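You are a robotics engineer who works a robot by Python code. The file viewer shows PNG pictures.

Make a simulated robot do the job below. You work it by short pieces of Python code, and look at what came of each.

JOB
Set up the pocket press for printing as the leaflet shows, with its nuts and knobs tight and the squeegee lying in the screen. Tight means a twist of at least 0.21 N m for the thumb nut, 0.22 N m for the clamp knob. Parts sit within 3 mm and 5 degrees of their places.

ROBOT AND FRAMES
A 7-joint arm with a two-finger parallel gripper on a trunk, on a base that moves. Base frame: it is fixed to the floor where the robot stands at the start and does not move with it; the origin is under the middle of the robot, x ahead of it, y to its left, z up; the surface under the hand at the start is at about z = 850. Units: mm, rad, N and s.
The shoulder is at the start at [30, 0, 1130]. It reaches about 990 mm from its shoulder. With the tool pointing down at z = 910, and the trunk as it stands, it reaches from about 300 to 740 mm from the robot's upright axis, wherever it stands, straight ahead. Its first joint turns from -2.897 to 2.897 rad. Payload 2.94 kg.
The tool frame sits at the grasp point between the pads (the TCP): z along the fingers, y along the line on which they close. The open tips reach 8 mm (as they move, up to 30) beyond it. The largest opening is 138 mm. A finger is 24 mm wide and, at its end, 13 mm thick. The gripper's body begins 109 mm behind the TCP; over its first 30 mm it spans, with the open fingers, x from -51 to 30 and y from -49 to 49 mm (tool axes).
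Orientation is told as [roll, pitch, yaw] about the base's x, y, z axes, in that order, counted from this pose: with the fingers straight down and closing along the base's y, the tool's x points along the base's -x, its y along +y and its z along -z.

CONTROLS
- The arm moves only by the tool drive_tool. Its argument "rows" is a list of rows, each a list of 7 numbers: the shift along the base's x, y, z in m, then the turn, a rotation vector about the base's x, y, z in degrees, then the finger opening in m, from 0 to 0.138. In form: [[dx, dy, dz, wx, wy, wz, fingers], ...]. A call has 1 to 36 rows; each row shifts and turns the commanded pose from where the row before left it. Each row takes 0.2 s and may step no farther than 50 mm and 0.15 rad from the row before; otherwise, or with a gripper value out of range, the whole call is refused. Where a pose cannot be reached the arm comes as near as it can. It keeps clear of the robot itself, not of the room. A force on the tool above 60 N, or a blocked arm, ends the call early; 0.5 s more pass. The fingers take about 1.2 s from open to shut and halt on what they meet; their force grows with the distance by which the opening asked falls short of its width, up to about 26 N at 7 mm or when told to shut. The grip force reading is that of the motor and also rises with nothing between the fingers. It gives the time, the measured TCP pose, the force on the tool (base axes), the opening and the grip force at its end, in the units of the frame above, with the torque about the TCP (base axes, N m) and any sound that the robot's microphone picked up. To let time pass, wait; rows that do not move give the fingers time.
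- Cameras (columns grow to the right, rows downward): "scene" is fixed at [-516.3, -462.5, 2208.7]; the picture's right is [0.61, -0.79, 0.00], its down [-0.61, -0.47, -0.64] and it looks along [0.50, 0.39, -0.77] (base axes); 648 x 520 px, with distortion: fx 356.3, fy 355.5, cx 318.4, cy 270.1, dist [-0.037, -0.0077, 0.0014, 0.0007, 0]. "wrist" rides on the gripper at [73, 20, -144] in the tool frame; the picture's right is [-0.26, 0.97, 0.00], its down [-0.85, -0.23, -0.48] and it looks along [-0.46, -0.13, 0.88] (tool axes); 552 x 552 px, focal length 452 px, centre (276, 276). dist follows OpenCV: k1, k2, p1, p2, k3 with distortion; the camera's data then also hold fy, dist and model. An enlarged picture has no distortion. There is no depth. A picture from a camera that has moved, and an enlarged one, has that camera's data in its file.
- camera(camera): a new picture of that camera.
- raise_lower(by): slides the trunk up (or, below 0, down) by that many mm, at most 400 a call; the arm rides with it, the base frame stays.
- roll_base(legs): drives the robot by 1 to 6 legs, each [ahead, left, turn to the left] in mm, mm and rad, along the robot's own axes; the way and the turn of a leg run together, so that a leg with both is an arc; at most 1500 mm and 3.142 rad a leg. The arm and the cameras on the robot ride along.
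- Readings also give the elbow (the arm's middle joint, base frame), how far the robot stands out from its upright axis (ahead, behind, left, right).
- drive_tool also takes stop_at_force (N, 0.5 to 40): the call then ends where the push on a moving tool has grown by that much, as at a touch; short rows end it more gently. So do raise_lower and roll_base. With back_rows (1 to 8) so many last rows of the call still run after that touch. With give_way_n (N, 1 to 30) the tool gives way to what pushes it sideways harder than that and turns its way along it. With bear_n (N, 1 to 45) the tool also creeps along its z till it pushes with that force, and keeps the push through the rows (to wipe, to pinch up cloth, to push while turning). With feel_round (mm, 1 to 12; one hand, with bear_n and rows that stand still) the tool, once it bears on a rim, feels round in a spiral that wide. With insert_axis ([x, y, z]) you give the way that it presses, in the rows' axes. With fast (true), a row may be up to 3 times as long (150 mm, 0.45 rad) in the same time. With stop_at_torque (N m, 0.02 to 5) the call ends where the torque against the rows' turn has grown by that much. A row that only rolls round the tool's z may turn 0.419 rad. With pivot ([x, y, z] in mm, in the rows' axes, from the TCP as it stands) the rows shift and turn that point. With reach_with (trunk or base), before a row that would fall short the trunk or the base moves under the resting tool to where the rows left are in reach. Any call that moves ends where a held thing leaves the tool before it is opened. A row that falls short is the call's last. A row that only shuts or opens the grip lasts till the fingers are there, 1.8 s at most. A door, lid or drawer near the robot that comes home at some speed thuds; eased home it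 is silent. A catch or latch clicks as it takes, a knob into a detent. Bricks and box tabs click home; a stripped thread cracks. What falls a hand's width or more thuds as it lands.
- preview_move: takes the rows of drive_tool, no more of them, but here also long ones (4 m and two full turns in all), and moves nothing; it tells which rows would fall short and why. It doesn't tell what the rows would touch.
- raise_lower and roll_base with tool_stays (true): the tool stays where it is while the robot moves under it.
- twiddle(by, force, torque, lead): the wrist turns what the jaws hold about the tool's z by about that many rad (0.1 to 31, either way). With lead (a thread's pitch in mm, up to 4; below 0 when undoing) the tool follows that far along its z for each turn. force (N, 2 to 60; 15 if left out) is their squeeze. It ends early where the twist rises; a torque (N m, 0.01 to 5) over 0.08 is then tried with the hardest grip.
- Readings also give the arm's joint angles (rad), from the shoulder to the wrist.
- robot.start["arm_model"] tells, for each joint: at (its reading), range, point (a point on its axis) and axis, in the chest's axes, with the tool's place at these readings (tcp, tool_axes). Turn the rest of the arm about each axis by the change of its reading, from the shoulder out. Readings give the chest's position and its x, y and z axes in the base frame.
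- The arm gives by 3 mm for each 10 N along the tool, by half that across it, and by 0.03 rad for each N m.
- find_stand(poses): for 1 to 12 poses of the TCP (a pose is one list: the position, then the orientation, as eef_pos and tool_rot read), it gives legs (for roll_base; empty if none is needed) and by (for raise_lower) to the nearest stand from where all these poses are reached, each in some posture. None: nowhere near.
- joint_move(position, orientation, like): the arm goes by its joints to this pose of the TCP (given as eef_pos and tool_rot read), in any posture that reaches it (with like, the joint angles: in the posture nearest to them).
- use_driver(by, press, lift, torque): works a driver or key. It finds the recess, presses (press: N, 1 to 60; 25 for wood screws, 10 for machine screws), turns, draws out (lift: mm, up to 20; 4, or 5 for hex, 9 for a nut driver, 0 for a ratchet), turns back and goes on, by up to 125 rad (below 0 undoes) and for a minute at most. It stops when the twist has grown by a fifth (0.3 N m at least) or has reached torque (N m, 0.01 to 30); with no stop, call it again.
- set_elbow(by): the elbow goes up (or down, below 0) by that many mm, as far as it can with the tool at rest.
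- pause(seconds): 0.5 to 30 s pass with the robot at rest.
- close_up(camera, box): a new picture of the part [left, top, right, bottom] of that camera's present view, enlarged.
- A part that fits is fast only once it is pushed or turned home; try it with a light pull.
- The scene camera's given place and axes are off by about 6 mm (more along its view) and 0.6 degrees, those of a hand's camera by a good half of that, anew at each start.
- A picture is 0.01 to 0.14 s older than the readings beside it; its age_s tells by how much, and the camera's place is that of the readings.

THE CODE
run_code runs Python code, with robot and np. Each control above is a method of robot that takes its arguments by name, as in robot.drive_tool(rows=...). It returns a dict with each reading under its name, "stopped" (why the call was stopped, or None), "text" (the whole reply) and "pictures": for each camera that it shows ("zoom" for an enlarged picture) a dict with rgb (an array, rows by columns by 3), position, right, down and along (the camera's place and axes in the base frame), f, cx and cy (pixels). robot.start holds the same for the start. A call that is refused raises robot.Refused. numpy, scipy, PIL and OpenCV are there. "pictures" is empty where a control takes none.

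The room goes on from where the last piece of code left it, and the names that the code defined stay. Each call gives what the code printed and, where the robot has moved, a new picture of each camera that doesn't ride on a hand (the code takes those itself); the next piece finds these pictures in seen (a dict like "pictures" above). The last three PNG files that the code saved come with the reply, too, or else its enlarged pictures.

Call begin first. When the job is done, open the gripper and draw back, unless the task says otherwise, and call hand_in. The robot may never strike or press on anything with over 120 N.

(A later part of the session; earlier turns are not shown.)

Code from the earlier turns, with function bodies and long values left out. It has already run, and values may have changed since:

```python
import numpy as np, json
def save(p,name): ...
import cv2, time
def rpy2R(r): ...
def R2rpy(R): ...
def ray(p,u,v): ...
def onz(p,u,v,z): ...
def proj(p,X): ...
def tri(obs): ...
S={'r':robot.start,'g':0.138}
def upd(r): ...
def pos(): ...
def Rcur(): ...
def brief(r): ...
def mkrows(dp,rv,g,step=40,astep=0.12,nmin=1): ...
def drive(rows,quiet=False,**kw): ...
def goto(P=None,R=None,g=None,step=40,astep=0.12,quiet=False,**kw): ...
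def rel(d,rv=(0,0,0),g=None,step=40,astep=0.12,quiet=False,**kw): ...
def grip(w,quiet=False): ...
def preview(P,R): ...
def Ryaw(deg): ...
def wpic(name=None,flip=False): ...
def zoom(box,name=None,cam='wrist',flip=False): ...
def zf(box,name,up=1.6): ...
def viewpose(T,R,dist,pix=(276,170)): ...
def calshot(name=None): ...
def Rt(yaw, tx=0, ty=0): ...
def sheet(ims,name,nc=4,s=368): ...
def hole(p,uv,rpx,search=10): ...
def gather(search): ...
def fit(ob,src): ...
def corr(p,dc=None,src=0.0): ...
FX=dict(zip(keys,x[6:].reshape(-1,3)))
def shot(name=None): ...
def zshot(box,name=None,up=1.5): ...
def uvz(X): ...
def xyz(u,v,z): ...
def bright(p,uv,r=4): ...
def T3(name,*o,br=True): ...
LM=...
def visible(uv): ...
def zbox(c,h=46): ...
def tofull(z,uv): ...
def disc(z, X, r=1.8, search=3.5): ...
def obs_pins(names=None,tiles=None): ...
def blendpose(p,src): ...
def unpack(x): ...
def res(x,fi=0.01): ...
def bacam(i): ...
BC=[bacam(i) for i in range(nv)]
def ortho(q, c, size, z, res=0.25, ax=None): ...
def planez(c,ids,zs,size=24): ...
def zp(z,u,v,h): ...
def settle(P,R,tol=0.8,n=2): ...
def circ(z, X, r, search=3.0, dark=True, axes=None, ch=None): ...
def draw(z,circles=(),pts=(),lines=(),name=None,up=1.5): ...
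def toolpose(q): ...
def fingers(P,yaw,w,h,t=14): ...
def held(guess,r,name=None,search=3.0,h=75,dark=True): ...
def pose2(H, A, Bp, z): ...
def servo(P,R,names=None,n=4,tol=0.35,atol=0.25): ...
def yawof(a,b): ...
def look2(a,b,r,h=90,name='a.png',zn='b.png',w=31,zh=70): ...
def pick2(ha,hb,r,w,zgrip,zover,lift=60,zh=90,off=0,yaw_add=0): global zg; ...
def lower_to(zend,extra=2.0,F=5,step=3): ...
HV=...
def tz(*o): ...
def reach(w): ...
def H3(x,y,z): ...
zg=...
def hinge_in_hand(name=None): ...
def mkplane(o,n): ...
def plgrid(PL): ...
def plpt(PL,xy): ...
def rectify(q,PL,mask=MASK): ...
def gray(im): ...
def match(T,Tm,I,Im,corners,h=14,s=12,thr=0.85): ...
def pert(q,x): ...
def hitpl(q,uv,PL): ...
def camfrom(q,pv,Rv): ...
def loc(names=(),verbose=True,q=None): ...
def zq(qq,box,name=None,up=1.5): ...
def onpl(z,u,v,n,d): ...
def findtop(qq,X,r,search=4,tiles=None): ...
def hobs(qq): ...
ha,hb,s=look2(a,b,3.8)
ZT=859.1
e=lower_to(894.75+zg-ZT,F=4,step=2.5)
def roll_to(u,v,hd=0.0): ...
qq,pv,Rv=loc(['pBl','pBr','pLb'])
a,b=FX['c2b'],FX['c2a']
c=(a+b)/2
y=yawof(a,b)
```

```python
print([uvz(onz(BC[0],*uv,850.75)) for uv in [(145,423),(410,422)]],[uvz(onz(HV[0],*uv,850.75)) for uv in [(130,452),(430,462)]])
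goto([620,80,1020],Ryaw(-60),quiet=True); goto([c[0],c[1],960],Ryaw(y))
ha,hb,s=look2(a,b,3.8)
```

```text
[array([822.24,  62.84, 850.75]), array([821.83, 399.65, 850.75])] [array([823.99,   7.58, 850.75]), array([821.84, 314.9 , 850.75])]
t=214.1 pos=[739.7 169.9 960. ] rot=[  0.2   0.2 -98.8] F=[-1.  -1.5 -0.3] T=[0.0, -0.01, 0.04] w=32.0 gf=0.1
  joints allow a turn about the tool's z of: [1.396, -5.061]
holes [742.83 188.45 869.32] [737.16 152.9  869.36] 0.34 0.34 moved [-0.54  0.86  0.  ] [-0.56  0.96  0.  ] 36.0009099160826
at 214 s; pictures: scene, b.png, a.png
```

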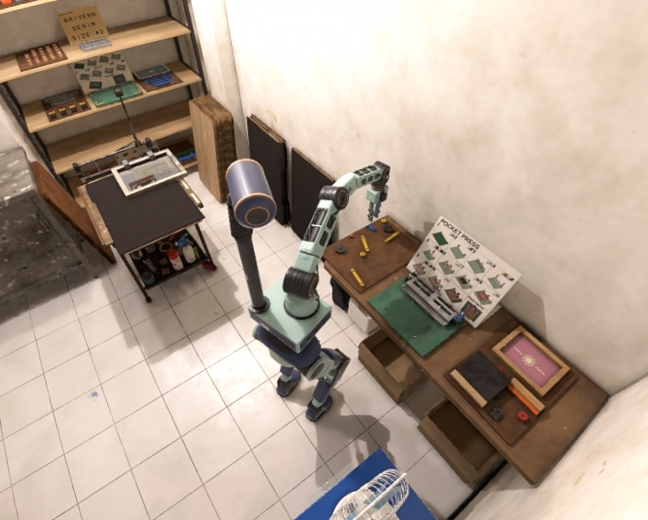

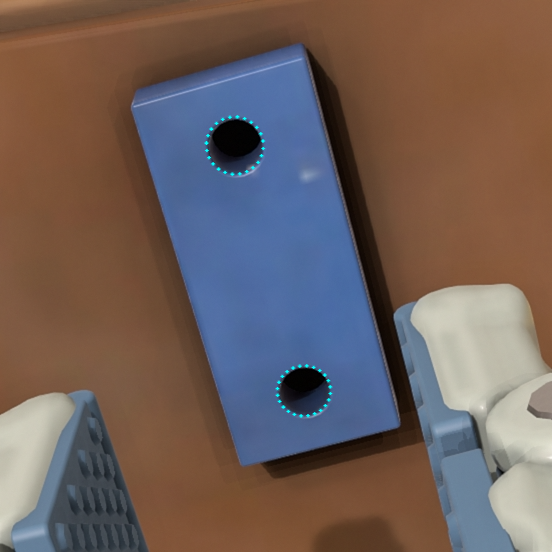

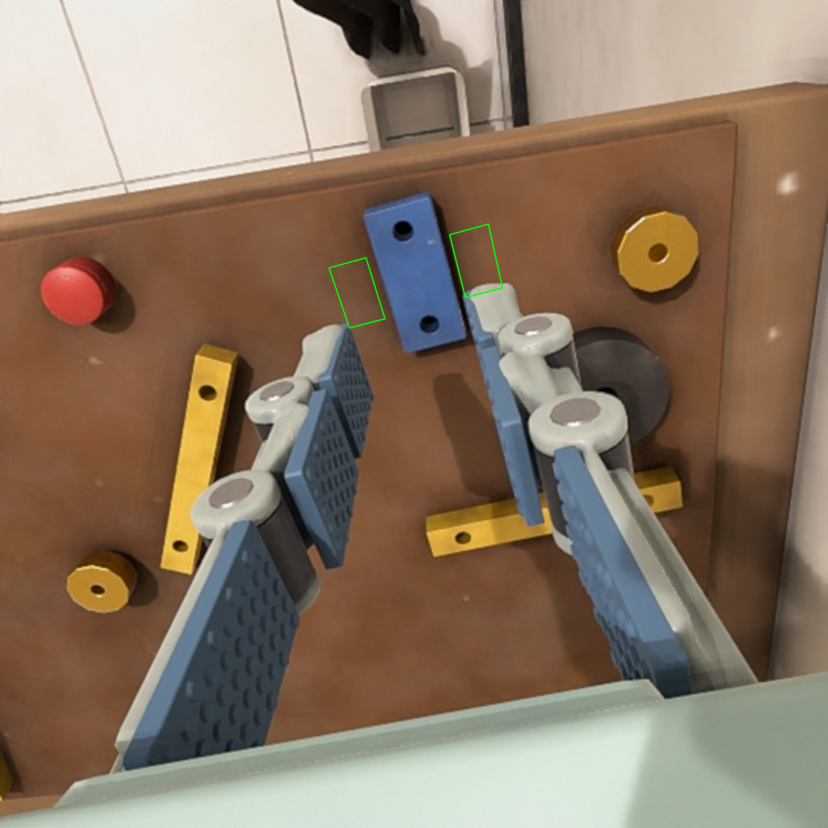

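```python
if pick2(ha,hb,3.8,32,891.5,915,lift=70):
    H=held([(18,0,zg-869.2),(-18,0,zg-869.2)],3.8,'a.png')
    P,R=pose2(H,LM['Lf'],LM['Lr'],917.4+(zg-ZT)+6); print(P,np.degrees(R2rpy(R)))
    goto(pos()+[0,0,45],quiet=True); goto([570,-20,1010],R,quiet=True); goto(P+[0,0,45],R,quiet=True); goto(P,R,step=15,quiet=True)
    qq,pv,Rv=servo(P,R,n=4,tol=0.4,atol=0.4)
    e=lower_to(894.75+zg-ZT,F=4,step=2.5)
    shot('b.png')
    if e<1.5:
        grip(32,True); rel((0,0,70),step=15,quiet=True); shot('c.png')
```

```text
recheck [ 0.74 -1.03  0.  ] [ 0.71 -1.17  0.  ] 0.33891547 0.33073288
t=218.4 pos=[736.7 170.3 891.3] rot=[  0.    0.3 -98.9] F=[-0.2  0.1  0.2] T=[0.0, -0.01, -0.01] w=23.8 gf=25.0
  mean force: [-0.2, 0.1, -0.21] | joints allow a turn about the tool's z of: [1.571, -5.061]
t=219.9 pos=[738.8 170.6 961.1] rot=[  0.    0.3 -98.9] F=[-0.3  0.4  0.5] T=[0.0, 0.01, -0.03] w=23.8 gf=26.1
  joints allow a turn about the tool's z of: [1.396, -5.061]
  held [17.94  0.28 22.1 ] 0.32
  held [-18.3    0.28  22.1 ] 0.24
[ 559.97 -165.21  955.6 ] [  0.     0.   -15.37]
  loc [-0.53 -0.49 -0.27 -0.29  0.53  0.15] n 44 res 0.25 {}
err [ 1.37  0.29 -1.79] [0.07 0.1  0.16]
  loc [ 0.52  0.18 -0.47  0.77 -0.   -0.76] n 41 res 0.31 {}
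err [-1.14  0.04 -0.77] [ 0.09  0.07 -0.38]
  loc [-0.5  -1.32  0.25 -0.85  0.38  0.45] n 41 res 0.24 {}
err [-0.42  0.24 -0.66] [0.08 0.02 0.13]
  loc [-0.45 -0.05  0.17  0.22  0.19 -0.69] n 41 res 0.23 {}
err [-0.24  0.35  0.41] [0.1  0.13 0.17]
t=230.6 pos=[ 559.  -165.   925.9] rot=[ -0.1  -0.1 -15.5] F=[0.6 0.2 1.4] T=[0.01, 0.02, -0.03] w=23.8 gf=26.0
  STOPPED: stopped in row 12: the force on the tool changed by as much as was asked; the commanded pose now lies on the row's line, as far along as the tool got
  joints allow a turn about the tool's z of: [3.84, -3.491] | stopped in row 12: the force on the tool changed by as much as was asked; the commanded pose now lies on the row's line, as far along as the tool got
height over seat -1.0499999999999545
at 233 s; pictures: scene, a.png, b.png, c.png
```

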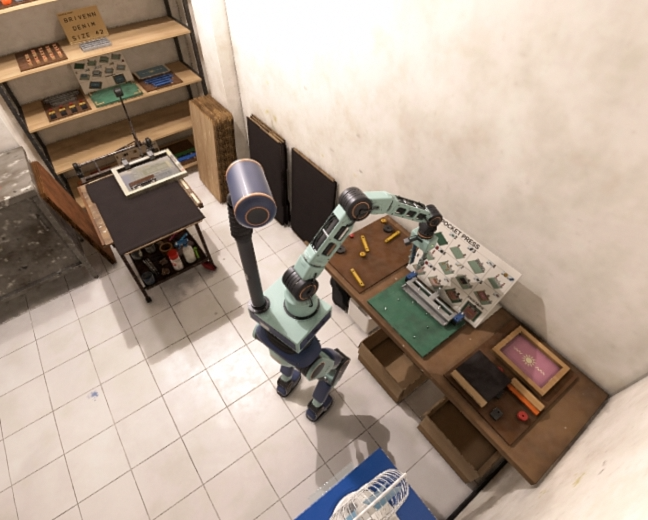

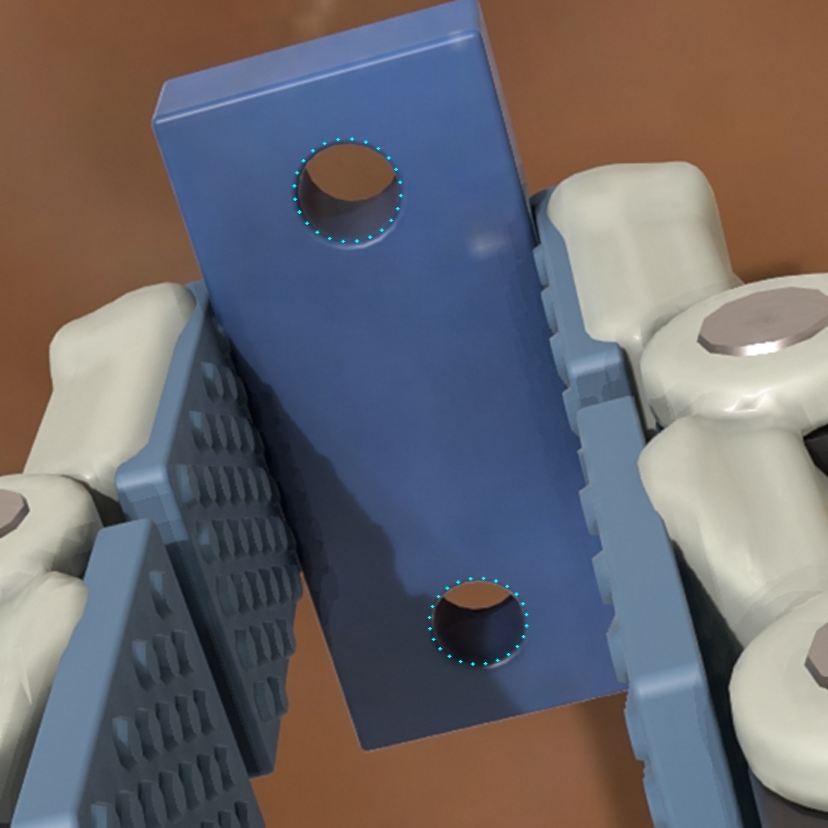

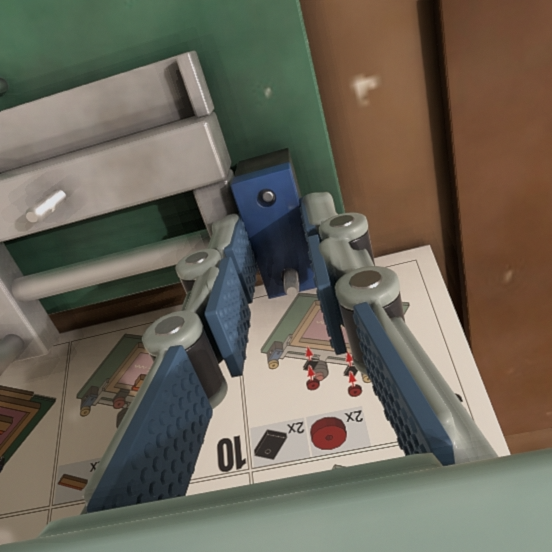

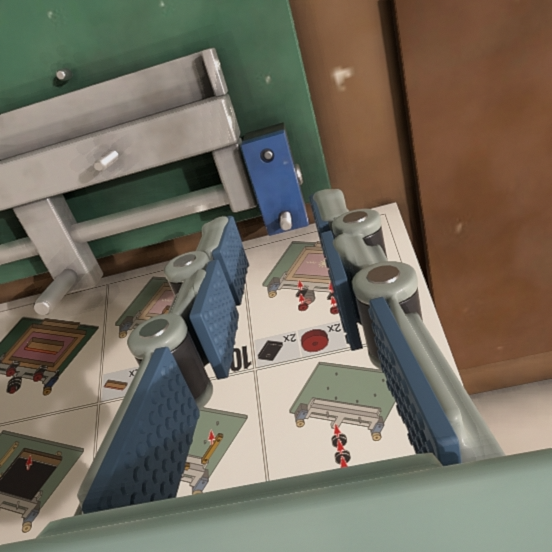

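```python
n1=FX['n1']
goto([550,20,1010],quiet=True); goto([n1[0],n1[1],955],Ryaw(-15),g=42)
q=shot('a.png'); z=zshot(zbox(proj(q,n1),50),'b.png')
def polyfit(z,X,rlo,rhi,n=12,axes=None):
    # outline of a top face: radius of the strongest edge per direction
    th=np.radians(np.arange(0,360,2.)); ring=np.c_[np.cos(th),np.sin(th),0*th]
    if axes is not None: ring=ring@axes.T
    rr=np.arange(rlo,rhi,0.05); img=cv2.GaussianBlur(np.log(z['rgb'].astype(np.float32)+12),(0,0),1.0)
    uv=proj(z,(X+ring[:,None]*rr[None,:,None]).reshape(-1,3)).reshape(len(th),len(rr),2).astype(np.float32)-.5
    I=cv2.remap(img,uv[...,0],uv[...,1],cv2.INTER_LINEAR); G=np.linalg.norm(I[:,6:]-I[:,:-6],axis=2); rr=rr[3:-3]
    G=np.minimum(G,0.25); best=(-1,)
    for a in np.arange(rlo+0.8,rhi-1.2,0.1):
        for ph in np.arange(0,360/n,1.):
            d=(np.degrees(th)-ph+180/n)%(360/n)-180/n
            for dx in (-.6,-.3,0,.3,.6):
              for dy in (-.6,-.3,0,.3,.6):
                r_=a/np.cos(np.radians(d))+dx*np.cos(th)+dy*np.sin(th)
                sc=G[np.arange(len(th)),np.clip(((r_-rr[0])/0.05).round().astype(int),0,len(rr)-1)].mean()
                if sc>best[0]: best=(sc,a,ph,dx,dy)
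    return best
def polyline(X,a,ph,n=12):
    t=np.radians(ph+180/n+np.arange(n+1)*360/n); return X+np.c_[np.cos(t),np.sin(t),0*t]*a/np.cos(np.pi/n)
hn,s=circ(z,n1,3.1); bf=polyfit(z,hn,11,17); print(hn,s,bf)
draw(z,[(hn,3.1)],lines=[polyline(hn+[bf[3],bf[4],0],bf[1],bf[2])],name='b.png')
```

```text
t=235.2 pos=[549.5 104.  954.2] rot=[ -0.3   0.1 -14.6] F=[-0.4 -0.2 -0.3] T=[-0.04, 0.0, 0.01] w=41.8 gf=0.1
  joints allow a turn about the tool's z of: [3.491, -4.189]
[548.62  99.06 874.94] 0.26410457 (np.float32(0.25), np.float64(13.499999999999995), np.float64(19.0), 0, 0)
at 235 s; pictures: scene, a.png, b.png
```

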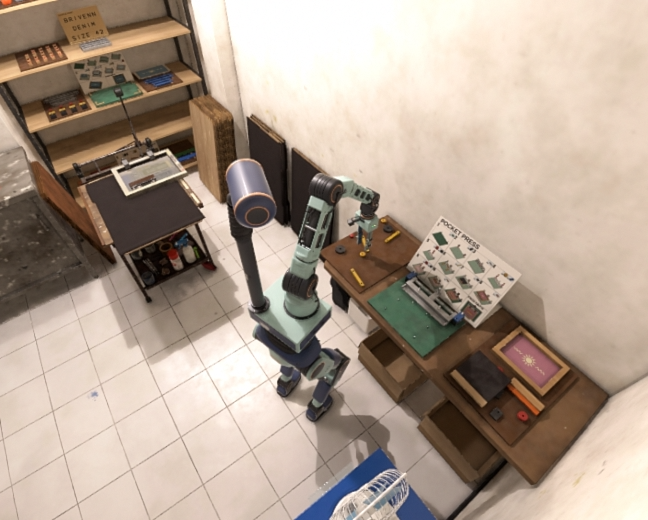

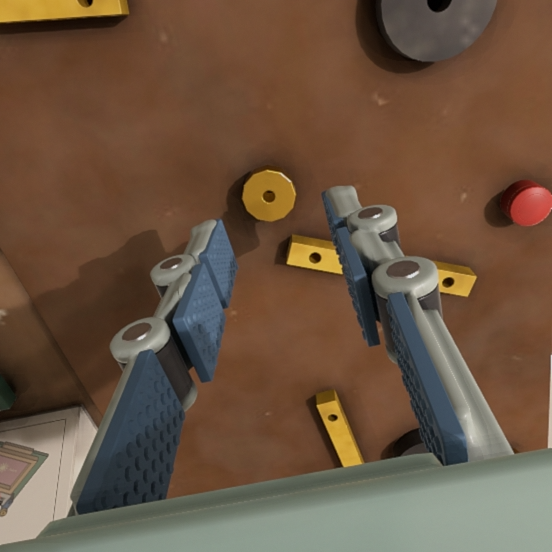

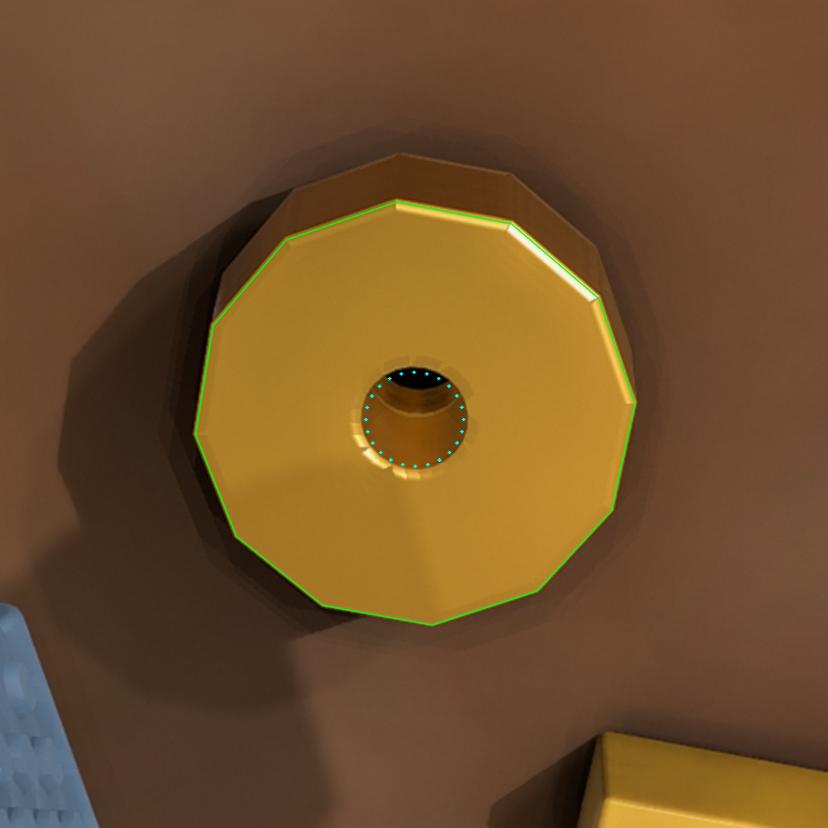

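```python
def pick1(c,r,yaw,w,zgrip,zover,lift=70,dark=True,minsc=0.12):
    global zg
    R=Ryaw(yaw); P=c.copy(); P[2]=zover
    goto(P,R,g=w,step=20,quiet=True); settle(P,R)
    q=shot(); z=zshot(zbox(proj(q,c),70)); c2,s=circ(z,c,r,dark=dark); tp_=toolpose(q)[0]; print('recheck',c2-c,s,'tool off',(c2-tp_)[:2])
    if s<minsc or np.linalg.norm(c2-c)>2.2:
        draw(z,[(c,r)],name='a.png'); print('NOT THERE'); return False
    d=c2-tp_; d[2]=zgrip-tp_[2]
    r_=rel(d,step=5,stop_at_force=4,quiet=True)
    if r_['stopped']: shot('a.png'); return False
    grip(0); zg=pos()[2]
    rel((0,0,lift),step=15); return True
if pick1(hn,3.35,-11,38,891.2,918):
    H=held([(0,0,zg-875)],3.35,'a.png',h=60)
    R=Ryaw(-15.6); P=LM['Rr']-R@H[0]; P[2]=917.4+(zg-ZT)+5; print(P)
    goto(pos()+[0,0,45],quiet=True); goto([480,-120,1010],R,quiet=True); preview(P,R); goto(P+[0,0,45],R,quiet=True); goto(P,R,step=15)
    qq,pv,Rv=servo(P,R,n=5,tol=0.3,atol=0.3)
    save(qq,'b.png'); print(S['r']['joint angles'])
```

```text
recheck [-0.18 -0.66  0.  ] 0.2426204 tool off [-0.55 -0.74]
t=239.2 pos=[547.6  97.3 890. ] rot=[ -0.2  -0.1 -11. ] F=[ 0.4 -0.1  0.9] T=[-0.02, -0.03, 0.04] w=26.3 gf=26.1
  mean force: [0.1, -0.38, 0.29] | joints allow a turn about the tool's z of: [3.665, -4.014]
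t=240.8 pos=[547.7  95.8 960.1] rot=[ -0.2  -0.1 -11. ] F=[ 0.7 -0.3 -1.1] T=[0.01, -0.01, 0.01] w=26.3 gf=25.9
  joints allow a turn about the tool's z of: [3.665, -4.014]
  held [-0.06  0.13 15.  ] 0.35
[ 502.07 -440.21  953.3 ]
every row is in reach
t=247.0 pos=[ 501.8 -441.   953. ] rot=[  0.2  -0.3 -15.4] F=[-0.6  0.1  0.1] T=[-0.07, 0.02, 0.0] w=26.3 gf=25.7
  joints allow a turn about the tool's z of: [3.84, -2.443]
  loc [-0.96 -0.65  0.06 -0.33  0.17  0.83] n 44 res 0.18 {}
err [0.96 1.16 0.01] [-0.1   0.33 -0.25]
  loc [-0.6  -1.12  0.12  1.06 -0.47 -1.97] n 44 res 0.18 {}
err [ 0.59 -0.12  0.51] [ 0.24 -0.18  0.31]
  loc [-0.49 -0.75  0.26 -0.06 -0.18  0.03] n 45 res 0.14 {}
err [-0.57  0.45 -0.47] [-0.16  0.2  -0.26]
  loc [-0.56 -0.75 -0.34 -0.08  0.1   0.18] n 44 res 0.15 {}
err [ 0.82 -0.02 -0.29] [ 0.17 -0.06  0.27]
  loc [-0.74 -1.06  0.33  0.37 -0.14 -0.42] n 44 res 0.15 {}
err [-0.34 -0.36  0.58] [-0.19 -0.47 -0.22]
[0.799, 1.094, -0.304, 0.705, 0.269, 1.377, -0.728]
at 249 s; pictures: scene, a.png, b.png
```

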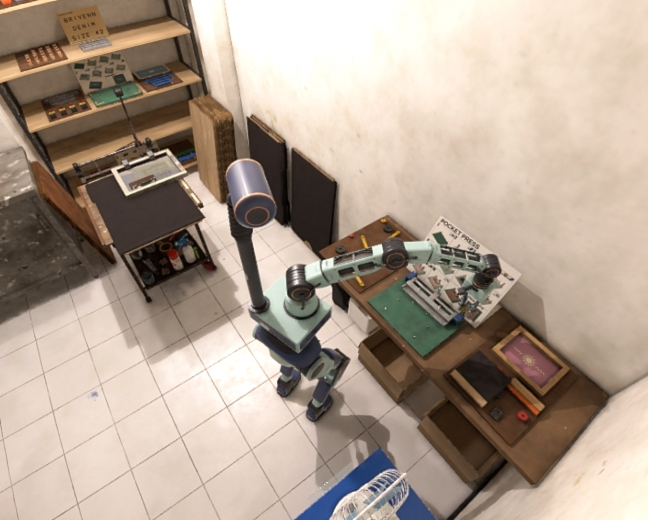

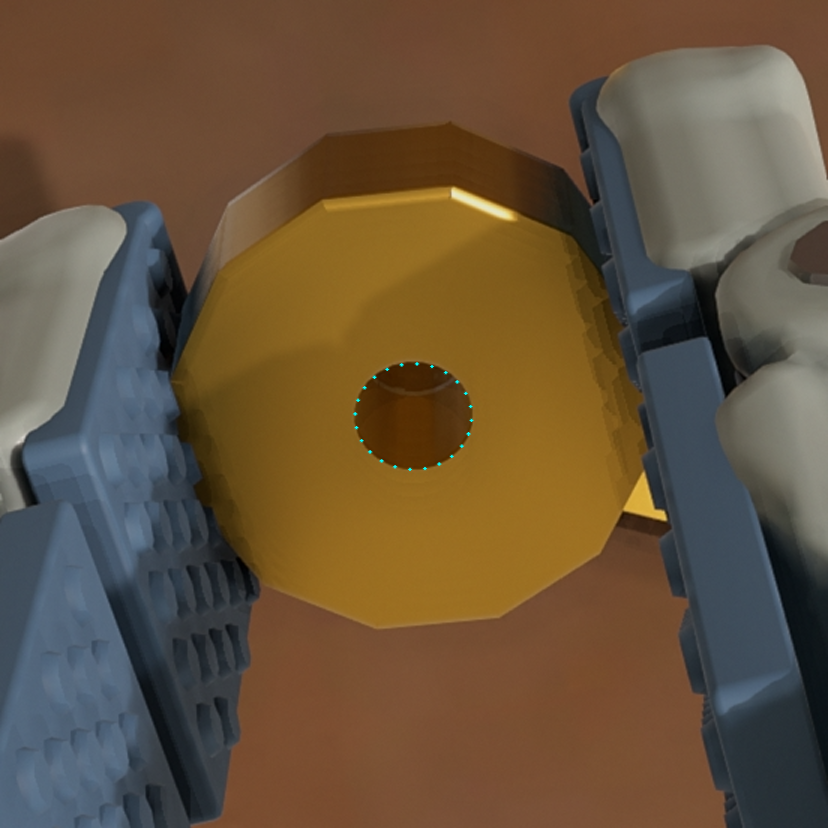

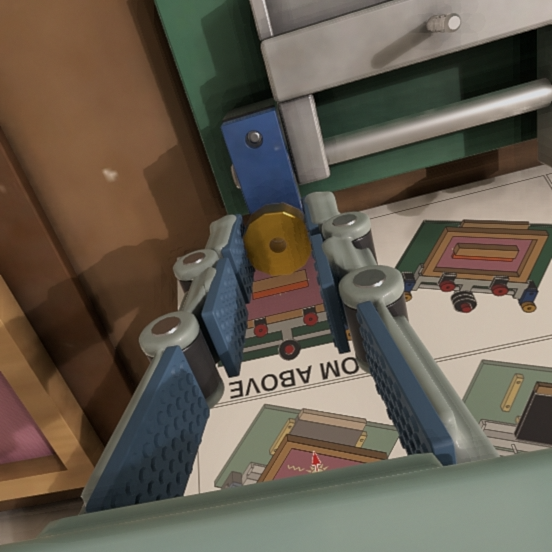

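```python
rel((-0.2,-0.2,0),(0,-0.3,0),quiet=True)
e=lower_to(904.75+zg-ZT,extra=0,F=3,step=1.2)
qq,pv,Rv=loc(); print(pv-P,np.degrees(R2rpy(Rv)),'nut bottom',pv[2]-(zg-ZT))
zq(qq,[200,165,350,315],'a.png',up=1.2); zoom([440,295,485,331],'b.png',cam='scene')
```

```text
t=252.7 pos=[ 502.8 -440.3  937.8] rot=[  0.2  -0.3 -15.4] F=[ 0.6  0.4 -0.5] T=[0.01, 0.02, 0.0] w=26.3 gf=26.1
  STOPPED: stopped in row 14: the force on the tool changed by as much as was asked; the commanded pose now lies on the row's line, as far along as the tool got
  joints allow a turn about the tool's z of: [3.84, -2.443] | stopped in row 14: the force on the tool changed by as much as was asked; the commanded pose now lies on the row's line, as far along as the tool got
height over seat 2.1499999999999773
  loc [-0.84 -0.6   0.03  0.   -0.02 -0.18] n 43 res 0.15 {}
[ -0.09  -0.31 -14.91] [  0.17  -0.24 -15.37] nut bottom 907.4916734248202
at 253 s; pictures: scene, a.png, b.png
```

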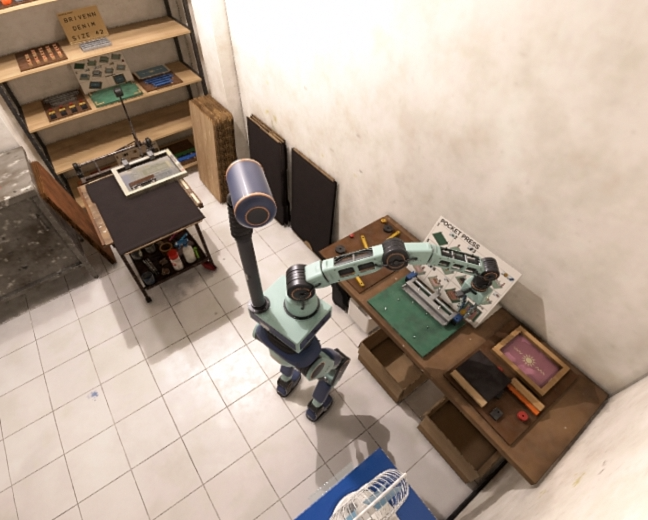

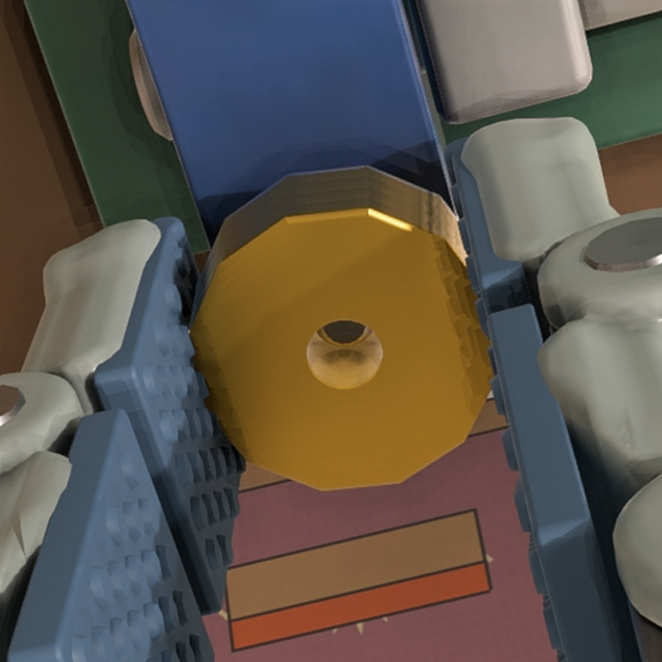

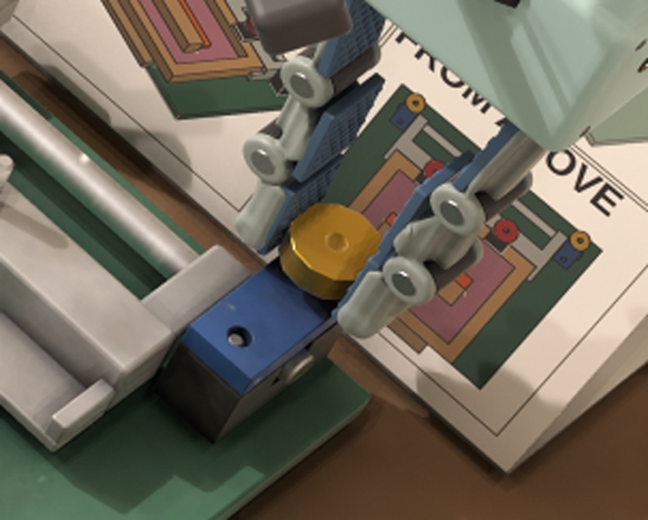

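```python
z0=pv[2]
r=drive([[0,0,0,0,0,-15,0]]*12,bear_n=3,stop_at_torque=0.15)
qq,pv,Rv=loc(); print(pv-P,np.degrees(R2rpy(Rv)),'nut bottom',pv[2]-(zg-ZT))
H2=held([(0,0,zg-875)],3.35,'a.png',h=75)
save(qq,'b.png')
```

```text
t=255.6 pos=[ 502.7 -440.1  937.3] rot=[  0.3  -0.2 164.4] F=[ 1.7 -0.6  2.9] T=[-0.01, -0.02, 0.03] w=26.3 gf=25.9
  joints allow a turn about the tool's z of: [0.698, -5.585]
  loc [-0.69 -0.    0.36  1.24  0.12  1.46] n 49 res 0.18 {}
[ -0.28   0.38 -15.14] [  0.18  -0.17 164.51] nut bottom 907.2624904893341
  held [ 2.7  -0.86 15.  ] 0.06
at 256 s; pictures: scene, a.png, b.png
```

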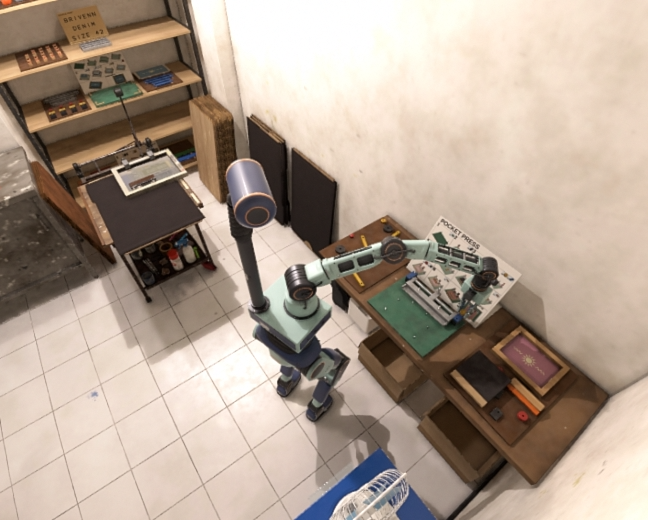

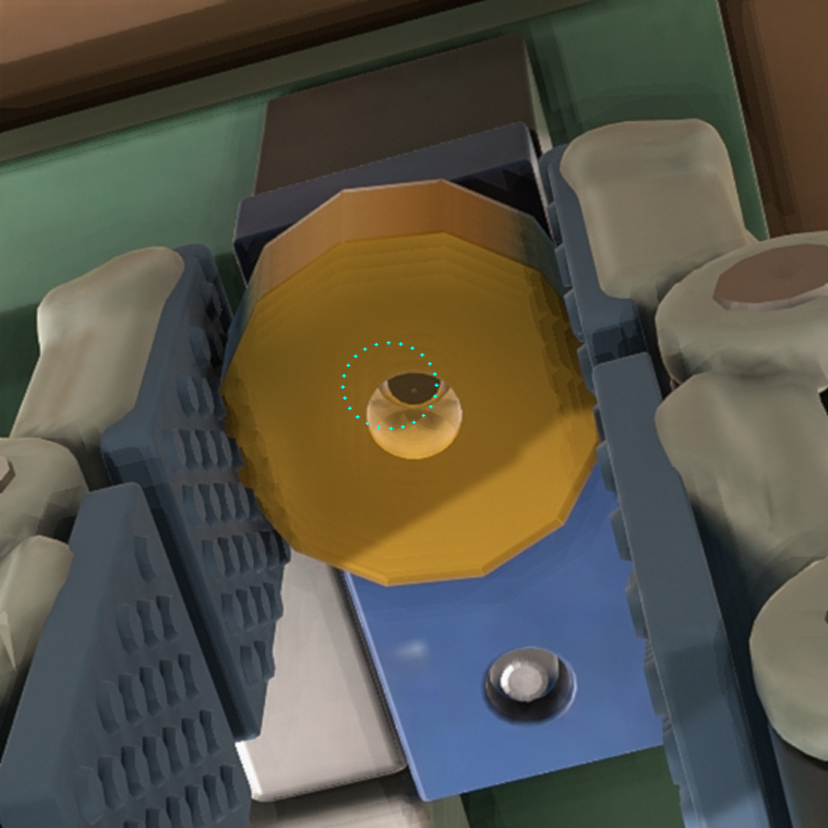

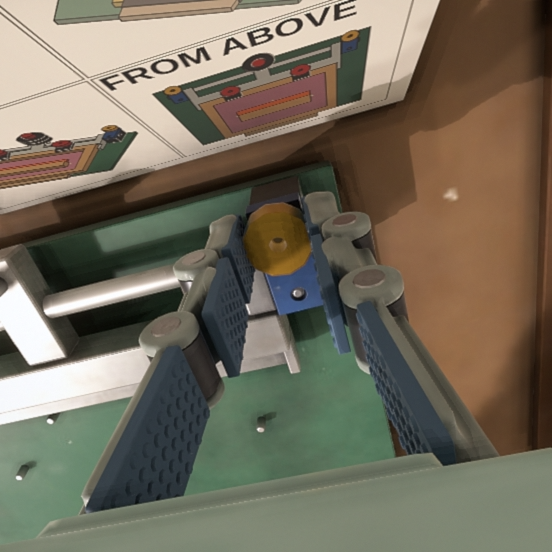

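```python
grip(35,True); drive([[0,0,0,0,0,15,0.035]]*12,quiet=True)
r=upd(robot.twiddle(by=6.28,force=15,torque=0.28,lead=1.0)); brief(r); S['g']=r['gripper_width']/1000
qq,pv,Rv=loc(); print(pv-P,np.degrees(R2rpy(Rv)),'nut bottom?',pv[2]-(zg-ZT))
zq(qq,[200,165,350,315],'a.png',up=1.2); zoom([440,295,485,331],'b.png',cam='scene')
```

```text
t=276.6 pos=[ 501.6 -440.3  935.4] rot=[ -0.1   0.1 164.2] F=[-0.4 -0.6 -0.8] T=[-0.01, 0.01, -0.01] w=40.1 gf=0.0
  mean force: [-0.17, -0.25, 0.15] | fingers rolled: 6.283 | strokes: 3
  loc [-0.09 -0.18  0.52  0.89  0.5   1.7 ] n 49 res 0.18 {}
[ -0.21   0.26 -17.32] [ -0.09   0.12 164.34] nut bottom? 905.0772726896504
at 277 s; pictures: scene, a.png, b.png
```

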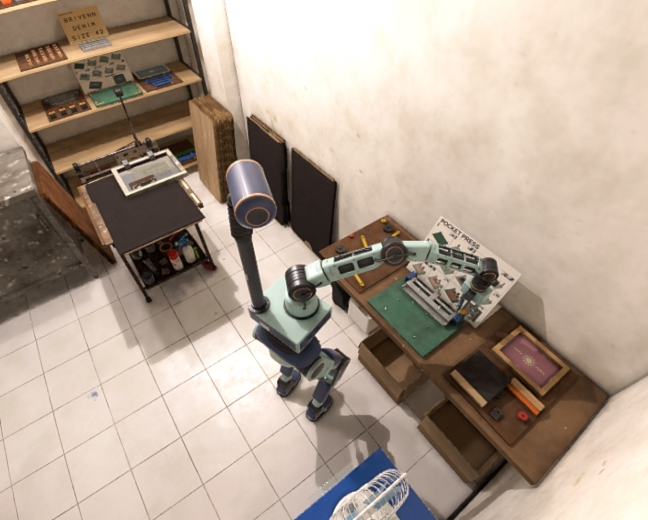

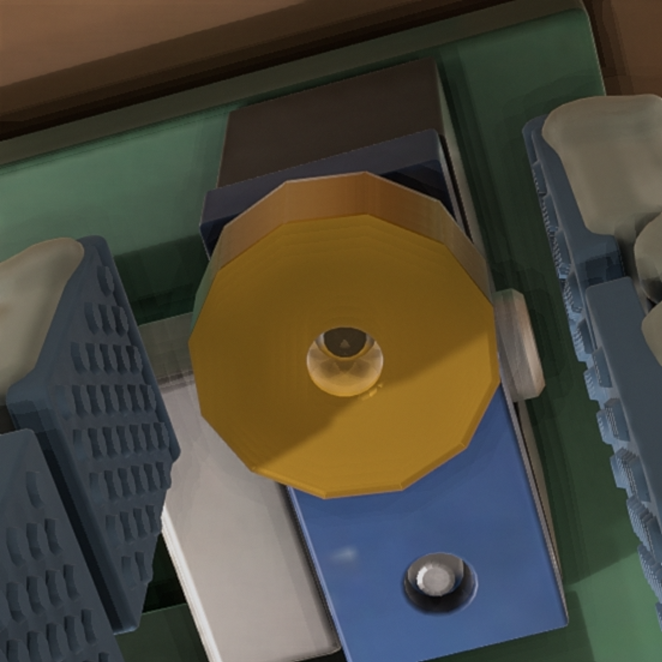

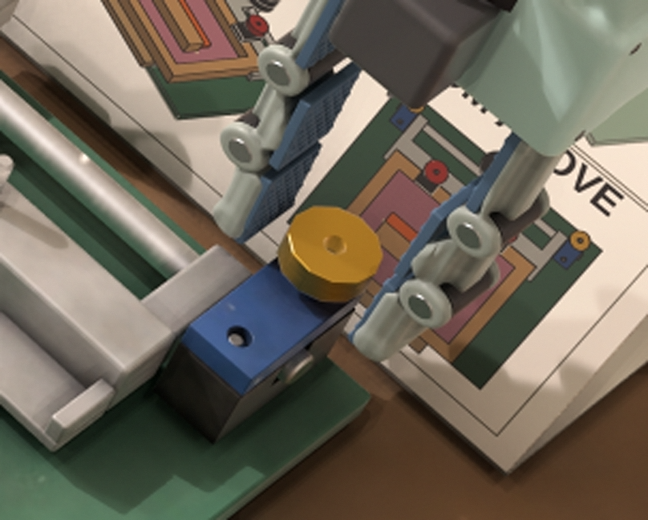

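```python
def nuttop(qq,axis,zguess,r=3.35):
    X_=np.array([axis[0],axis[1],zguess]); z=zq(qq,zbox(proj(qq,X_),60)); c,s=circ(z,X_,r,dark=False,search=2)
    o=qq['position']; d=c-o; t=((axis[:2]-o[:2])@d[:2])/(d[:2]@d[:2]); return o[2]+t*d[2],s
print(nuttop(qq,LM['Rr'],922))
rel((0,0,1.6),quiet=True)
r=upd(robot.twiddle(by=12.5,force=15,torque=0.28,lead=1.0)); brief(r); S['g']=r['gripper_width']/1000
qq,pv,Rv=loc(); print(pv-P,np.degrees(R2rpy(Rv)),pv[2]); print(nuttop(qq,LM['Rr'],921))
zq(qq,[200,165,350,315],'a.png',up=1.2); zoom([440,295,485,331],'b.png',cam='scene')
```

```text
(np.float64(923.0961008890896), np.float32(0.24431811))
t=320.6 pos=[ 501.6 -439.6  934. ] rot=[  0.4   0.1 167.9] F=[0.8 0.  1. ] T=[-0.02, 0.01, 0.0] w=38.6 gf=0.1
  mean force: [0.08, 0.09, 0.12] | fingers rolled: 12.497 | strokes: 5
  loc [-0.67 -0.35  0.59  0.55  0.27 -1.15] n 48 res 0.22 {}
[ -1.11   0.62 -18.43] [  0.44   0.11 167.8 ] 934.8711084191328
(np.float64(921.3878818556349), np.float32(0.24550654))
at 321 s; pictures: scene, a.png, b.png
```

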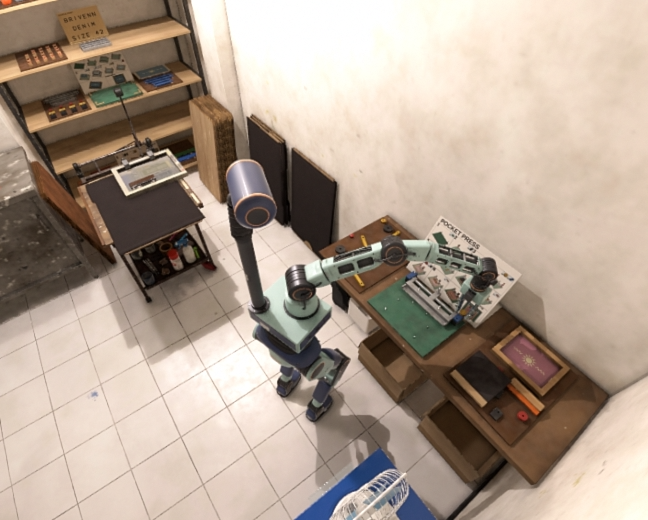

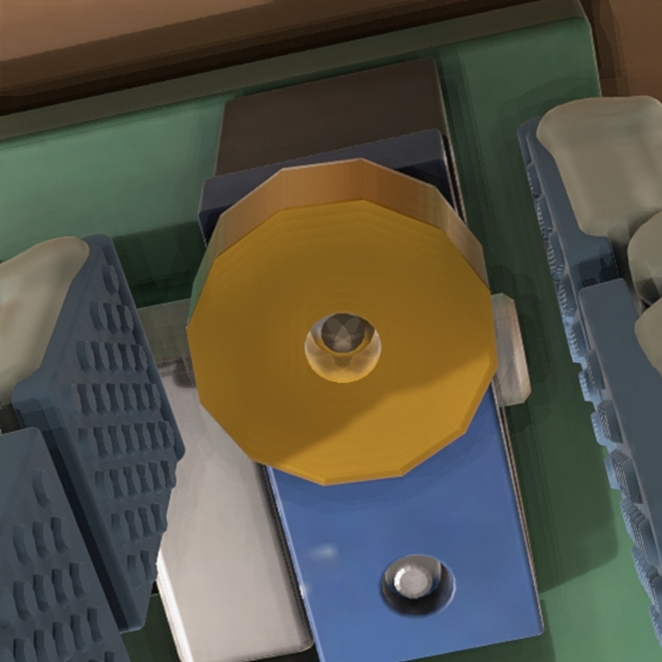

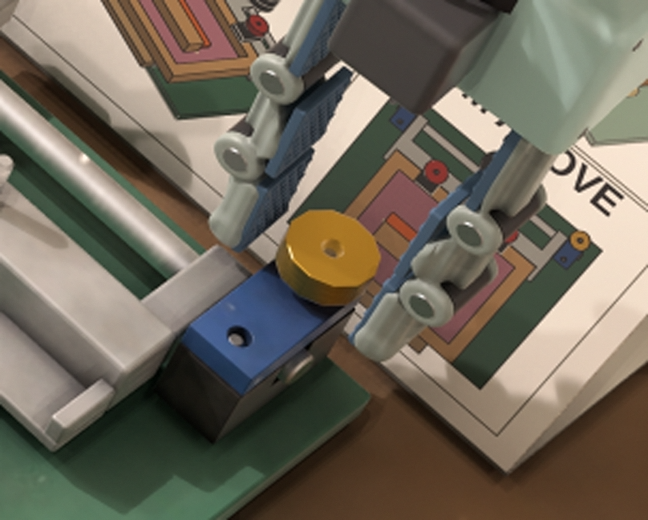

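```python
rel((0.7,-0.4,2.8),(-0.4,0,0),quiet=True)
r=upd(robot.twiddle(by=8,force=15,torque=0.28,lead=1.0)); brief(r); S['g']=r['gripper_width']/1000
qq,pv,Rv=loc(); print(pv-P,np.degrees(R2rpy(Rv)),pv[2]); print(nuttop(qq,LM['Rr'],921))
zq(qq,[200,165,350,315],'a.png',up=1.2)
```

```text
t=343.8 pos=[ 502.5 -439.1  937.8] rot=[   0.7    0.3 -179. ] F=[ 0.2 -0.4  0.9] T=[0.02, 0.0, -0.01] w=39.2 gf=0.1
  STOPPED: the twist at the wrist rose to the torque asked for
  mean force: [-0.1, -0.13, 0.01] | fingers rolled: 3.089 | strokes: 3 | stopped: the twist at the wrist rose to the torque asked for
  loc [-0.51 -1.16 -0.55  1.59  0.34  0.08] n 54 res 0.21 {}
[ -0.14   0.48 -16.04] [   0.57    0.32 -178.97] 937.2596536366319
(np.float64(921.1721449999085), np.float32(0.23385274))
at 344 s; pictures: scene, a.png
```

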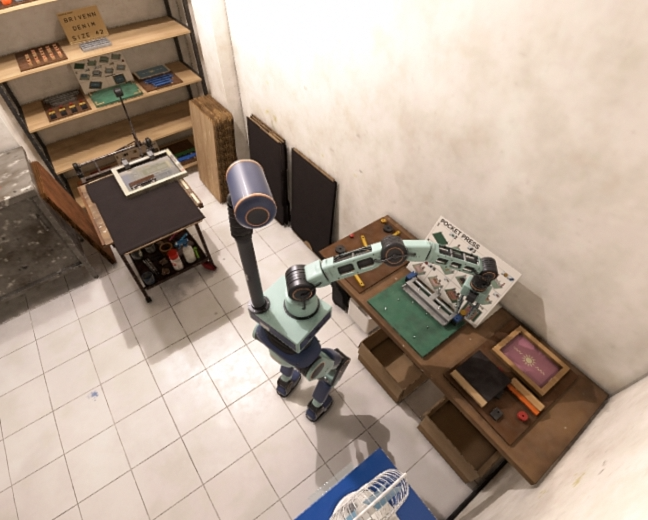

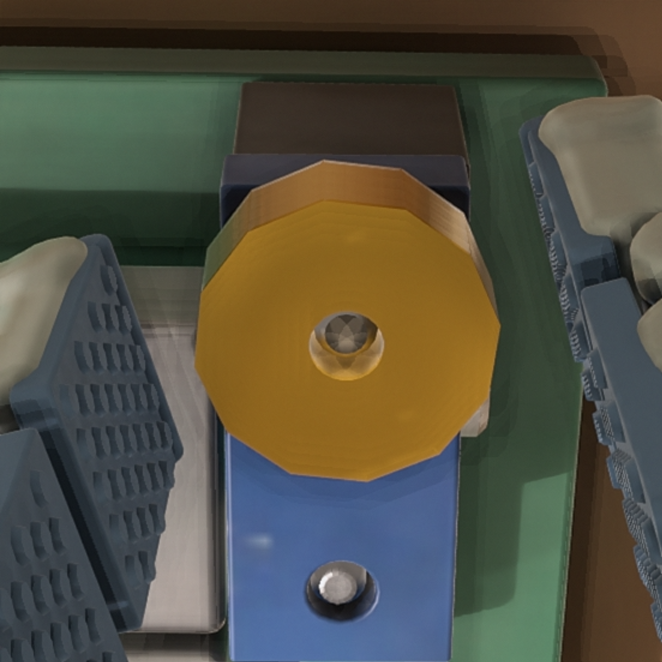

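```python
def tz_mean(n=5):
    v=[]
    for i in range(n): r=upd(robot.pause(seconds=0.5)); v.append(r['ft_torque'][2])
    return np.mean(v)
def check_tight(target=0.26,maxdeg=30,step=1.0):
    t0=tz_mean(6); r=grip(0,True); print('zero',t0,'w',r['gripper_width'],'F',r['wrist_force'],'T',r['ft_torque']); a=0; t=0
    while a<maxdeg:
        st=step if t<0.15 else step/2
        r=rel((0,0,0),(0,0,-st),quiet=True); a+=st; t=tz_mean(3)-t0
        print('  %.1f deg yaw %.1f T %.3f w %.1f'%(a,np.degrees(r['tool_rot'][2]),t,r['gripper_width']),S['r']['wrist_force'])
        if t>=target:
            t=tz_mean(6)-t0; print('  held',t)
            if t>=target-0.01: break
    return t
def flats(qq,axis,ztop,rlo=11,rhi=17):
    X_=np.array([axis[0],axis[1],ztop]); z=zq(qq,zbox(proj(qq,X_),75)); c,s=circ(z,X_,3.35,dark=False,search=2); bf=polyfit(z,c,rlo,rhi); return bf,c,z
bf,c,z=flats(qq,LM['Rr'],920.8); print(bf,c)
yaw=np.degrees(R2rpy(Rv))[2]; dy=(bf[2]-yaw+15)%30-15; print(dy)
rel((0,0,0),(0,0,dy),quiet=True)
t=check_tight()
grip(40,True)
qq,pv,Rv=loc(); bf2,c,z=flats(qq,LM['Rr'],920.8); print(bf2)
draw(z,lines=[polyline(c+[bf2[3],bf2[4],0],bf2[1],bf2[2])],name='a.png',up=1)
```

```text
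(np.float32(0.24777052), np.float64(13.599999999999994), np.float64(9.0), 0.3, 0) [ 501.95 -440.33  920.8 ]
7.97106105669323
zero -0.005 w 26.9 F [0.7, -0.4, 0.4] T [0.01, 0.0, -0.03]
  1.0 deg yaw -172.1 T -0.025 w 26.8 [0.3, -0.4, 0.0]
  2.0 deg yaw -172.9 T -0.035 w 26.8 [0.2, -0.1, -0.5]
  3.0 deg yaw -174.3 T -0.075 w 26.8 [0.2, 0.0, -0.7]
  4.0 deg yaw -175.0 T -0.072 w 26.6 [0.0, 1.0, 0.2]
  5.0 deg yaw -175.8 T 0.072 w 26.6 [0.7, -0.2, 0.5]
  6.0 deg yaw -176.6 T 0.065 w 25.9 [-1.2, 0.5, -0.2]
  7.0 deg yaw -177.6 T 0.038 w 25.9 [0.2, 0.5, 0.0]
  8.0 deg yaw -178.5 T 0.068 w 25.9 [0.5, -1.9, 0.4]
  9.0 deg yaw -179.3 T 0.072 w 25.9 [0.1, -0.1, -0.3]
  10.0 deg yaw 179.6 T 0.075 w 25.9 [1.2, -0.2, -0.2]
  11.0 deg yaw 178.6 T 0.055 w 25.9 [-0.3, -0.1, -0.3]
  12.0 deg yaw 177.7 T 0.095 w 25.9 [0.2, -1.2, 0.0]
  13.0 deg yaw 176.6 T 0.095 w 25.9 [-3.0, -0.6, 0.5]
  14.0 deg yaw 175.6 T 0.088 w 25.9 [0.5, 0.0, -0.7]
  15.0 deg yaw 174.4 T 0.098 w 25.9 [-0.3, 0.2, -0.2]
  16.0 deg yaw 173.7 T 0.065 w 25.9 [-0.1, -0.7, 1.0]
  17.0 deg yaw 172.6 T 0.102 w 25.9 [-0.4, 0.3, 0.2]
  18.0 deg yaw 171.7 T 0.078 w 25.9 [-0.1, 0.1, 0.4]
  19.0 deg yaw 170.3 T 0.095 w 25.9 [2.0, -2.6, 0.1]
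  20.0 deg yaw 169.3 T 0.065 w 25.9 [-0.4, -0.1, -0.6]
  21.0 deg yaw 168.4 T 0.082 w 25.9 [0.4, -0.8, 0.1]
  22.0 deg yaw 167.8 T 0.085 w 25.9 [0.5, 0.3, 0.3]
  23.0 deg yaw 166.5 T 0.088 w 25.9 [-0.4, -0.6, 1.5]
  24.0 deg yaw 165.6 T 0.085 w 25.9 [-0.1, 0.0, -0.5]
  25.0 deg yaw 164.7 T 0.082 w 25.9 [-0.2, 0.4, 0.1]
  26.0 deg yaw 163.6 T 0.095 w 25.9 [0.2, -0.7, 0.7]
  27.0 deg yaw 162.7 T 0.065 w 25.9 [1.6, -2.4, 0.3]
  28.0 deg yaw 161.6 T 0.082 w 25.9 [2.4, -2.8, 0.9]
  29.0 deg yaw 160.7 T 0.085 w 25.9 [1.6, -2.1, -0.2]
  30.0 deg yaw 159.7 T 0.102 w 25.9 [1.4, -2.0, 0.0]
  loc [ 0.47 -0.14  0.45  1.23  0.04  0.38] n 46 res 0.17 {}
(np.float32(0.24605276), np.float64(13.499999999999995), np.float64(18.0), 0.3, -0.3)
at 407 s; pictures: scene, a.png
```

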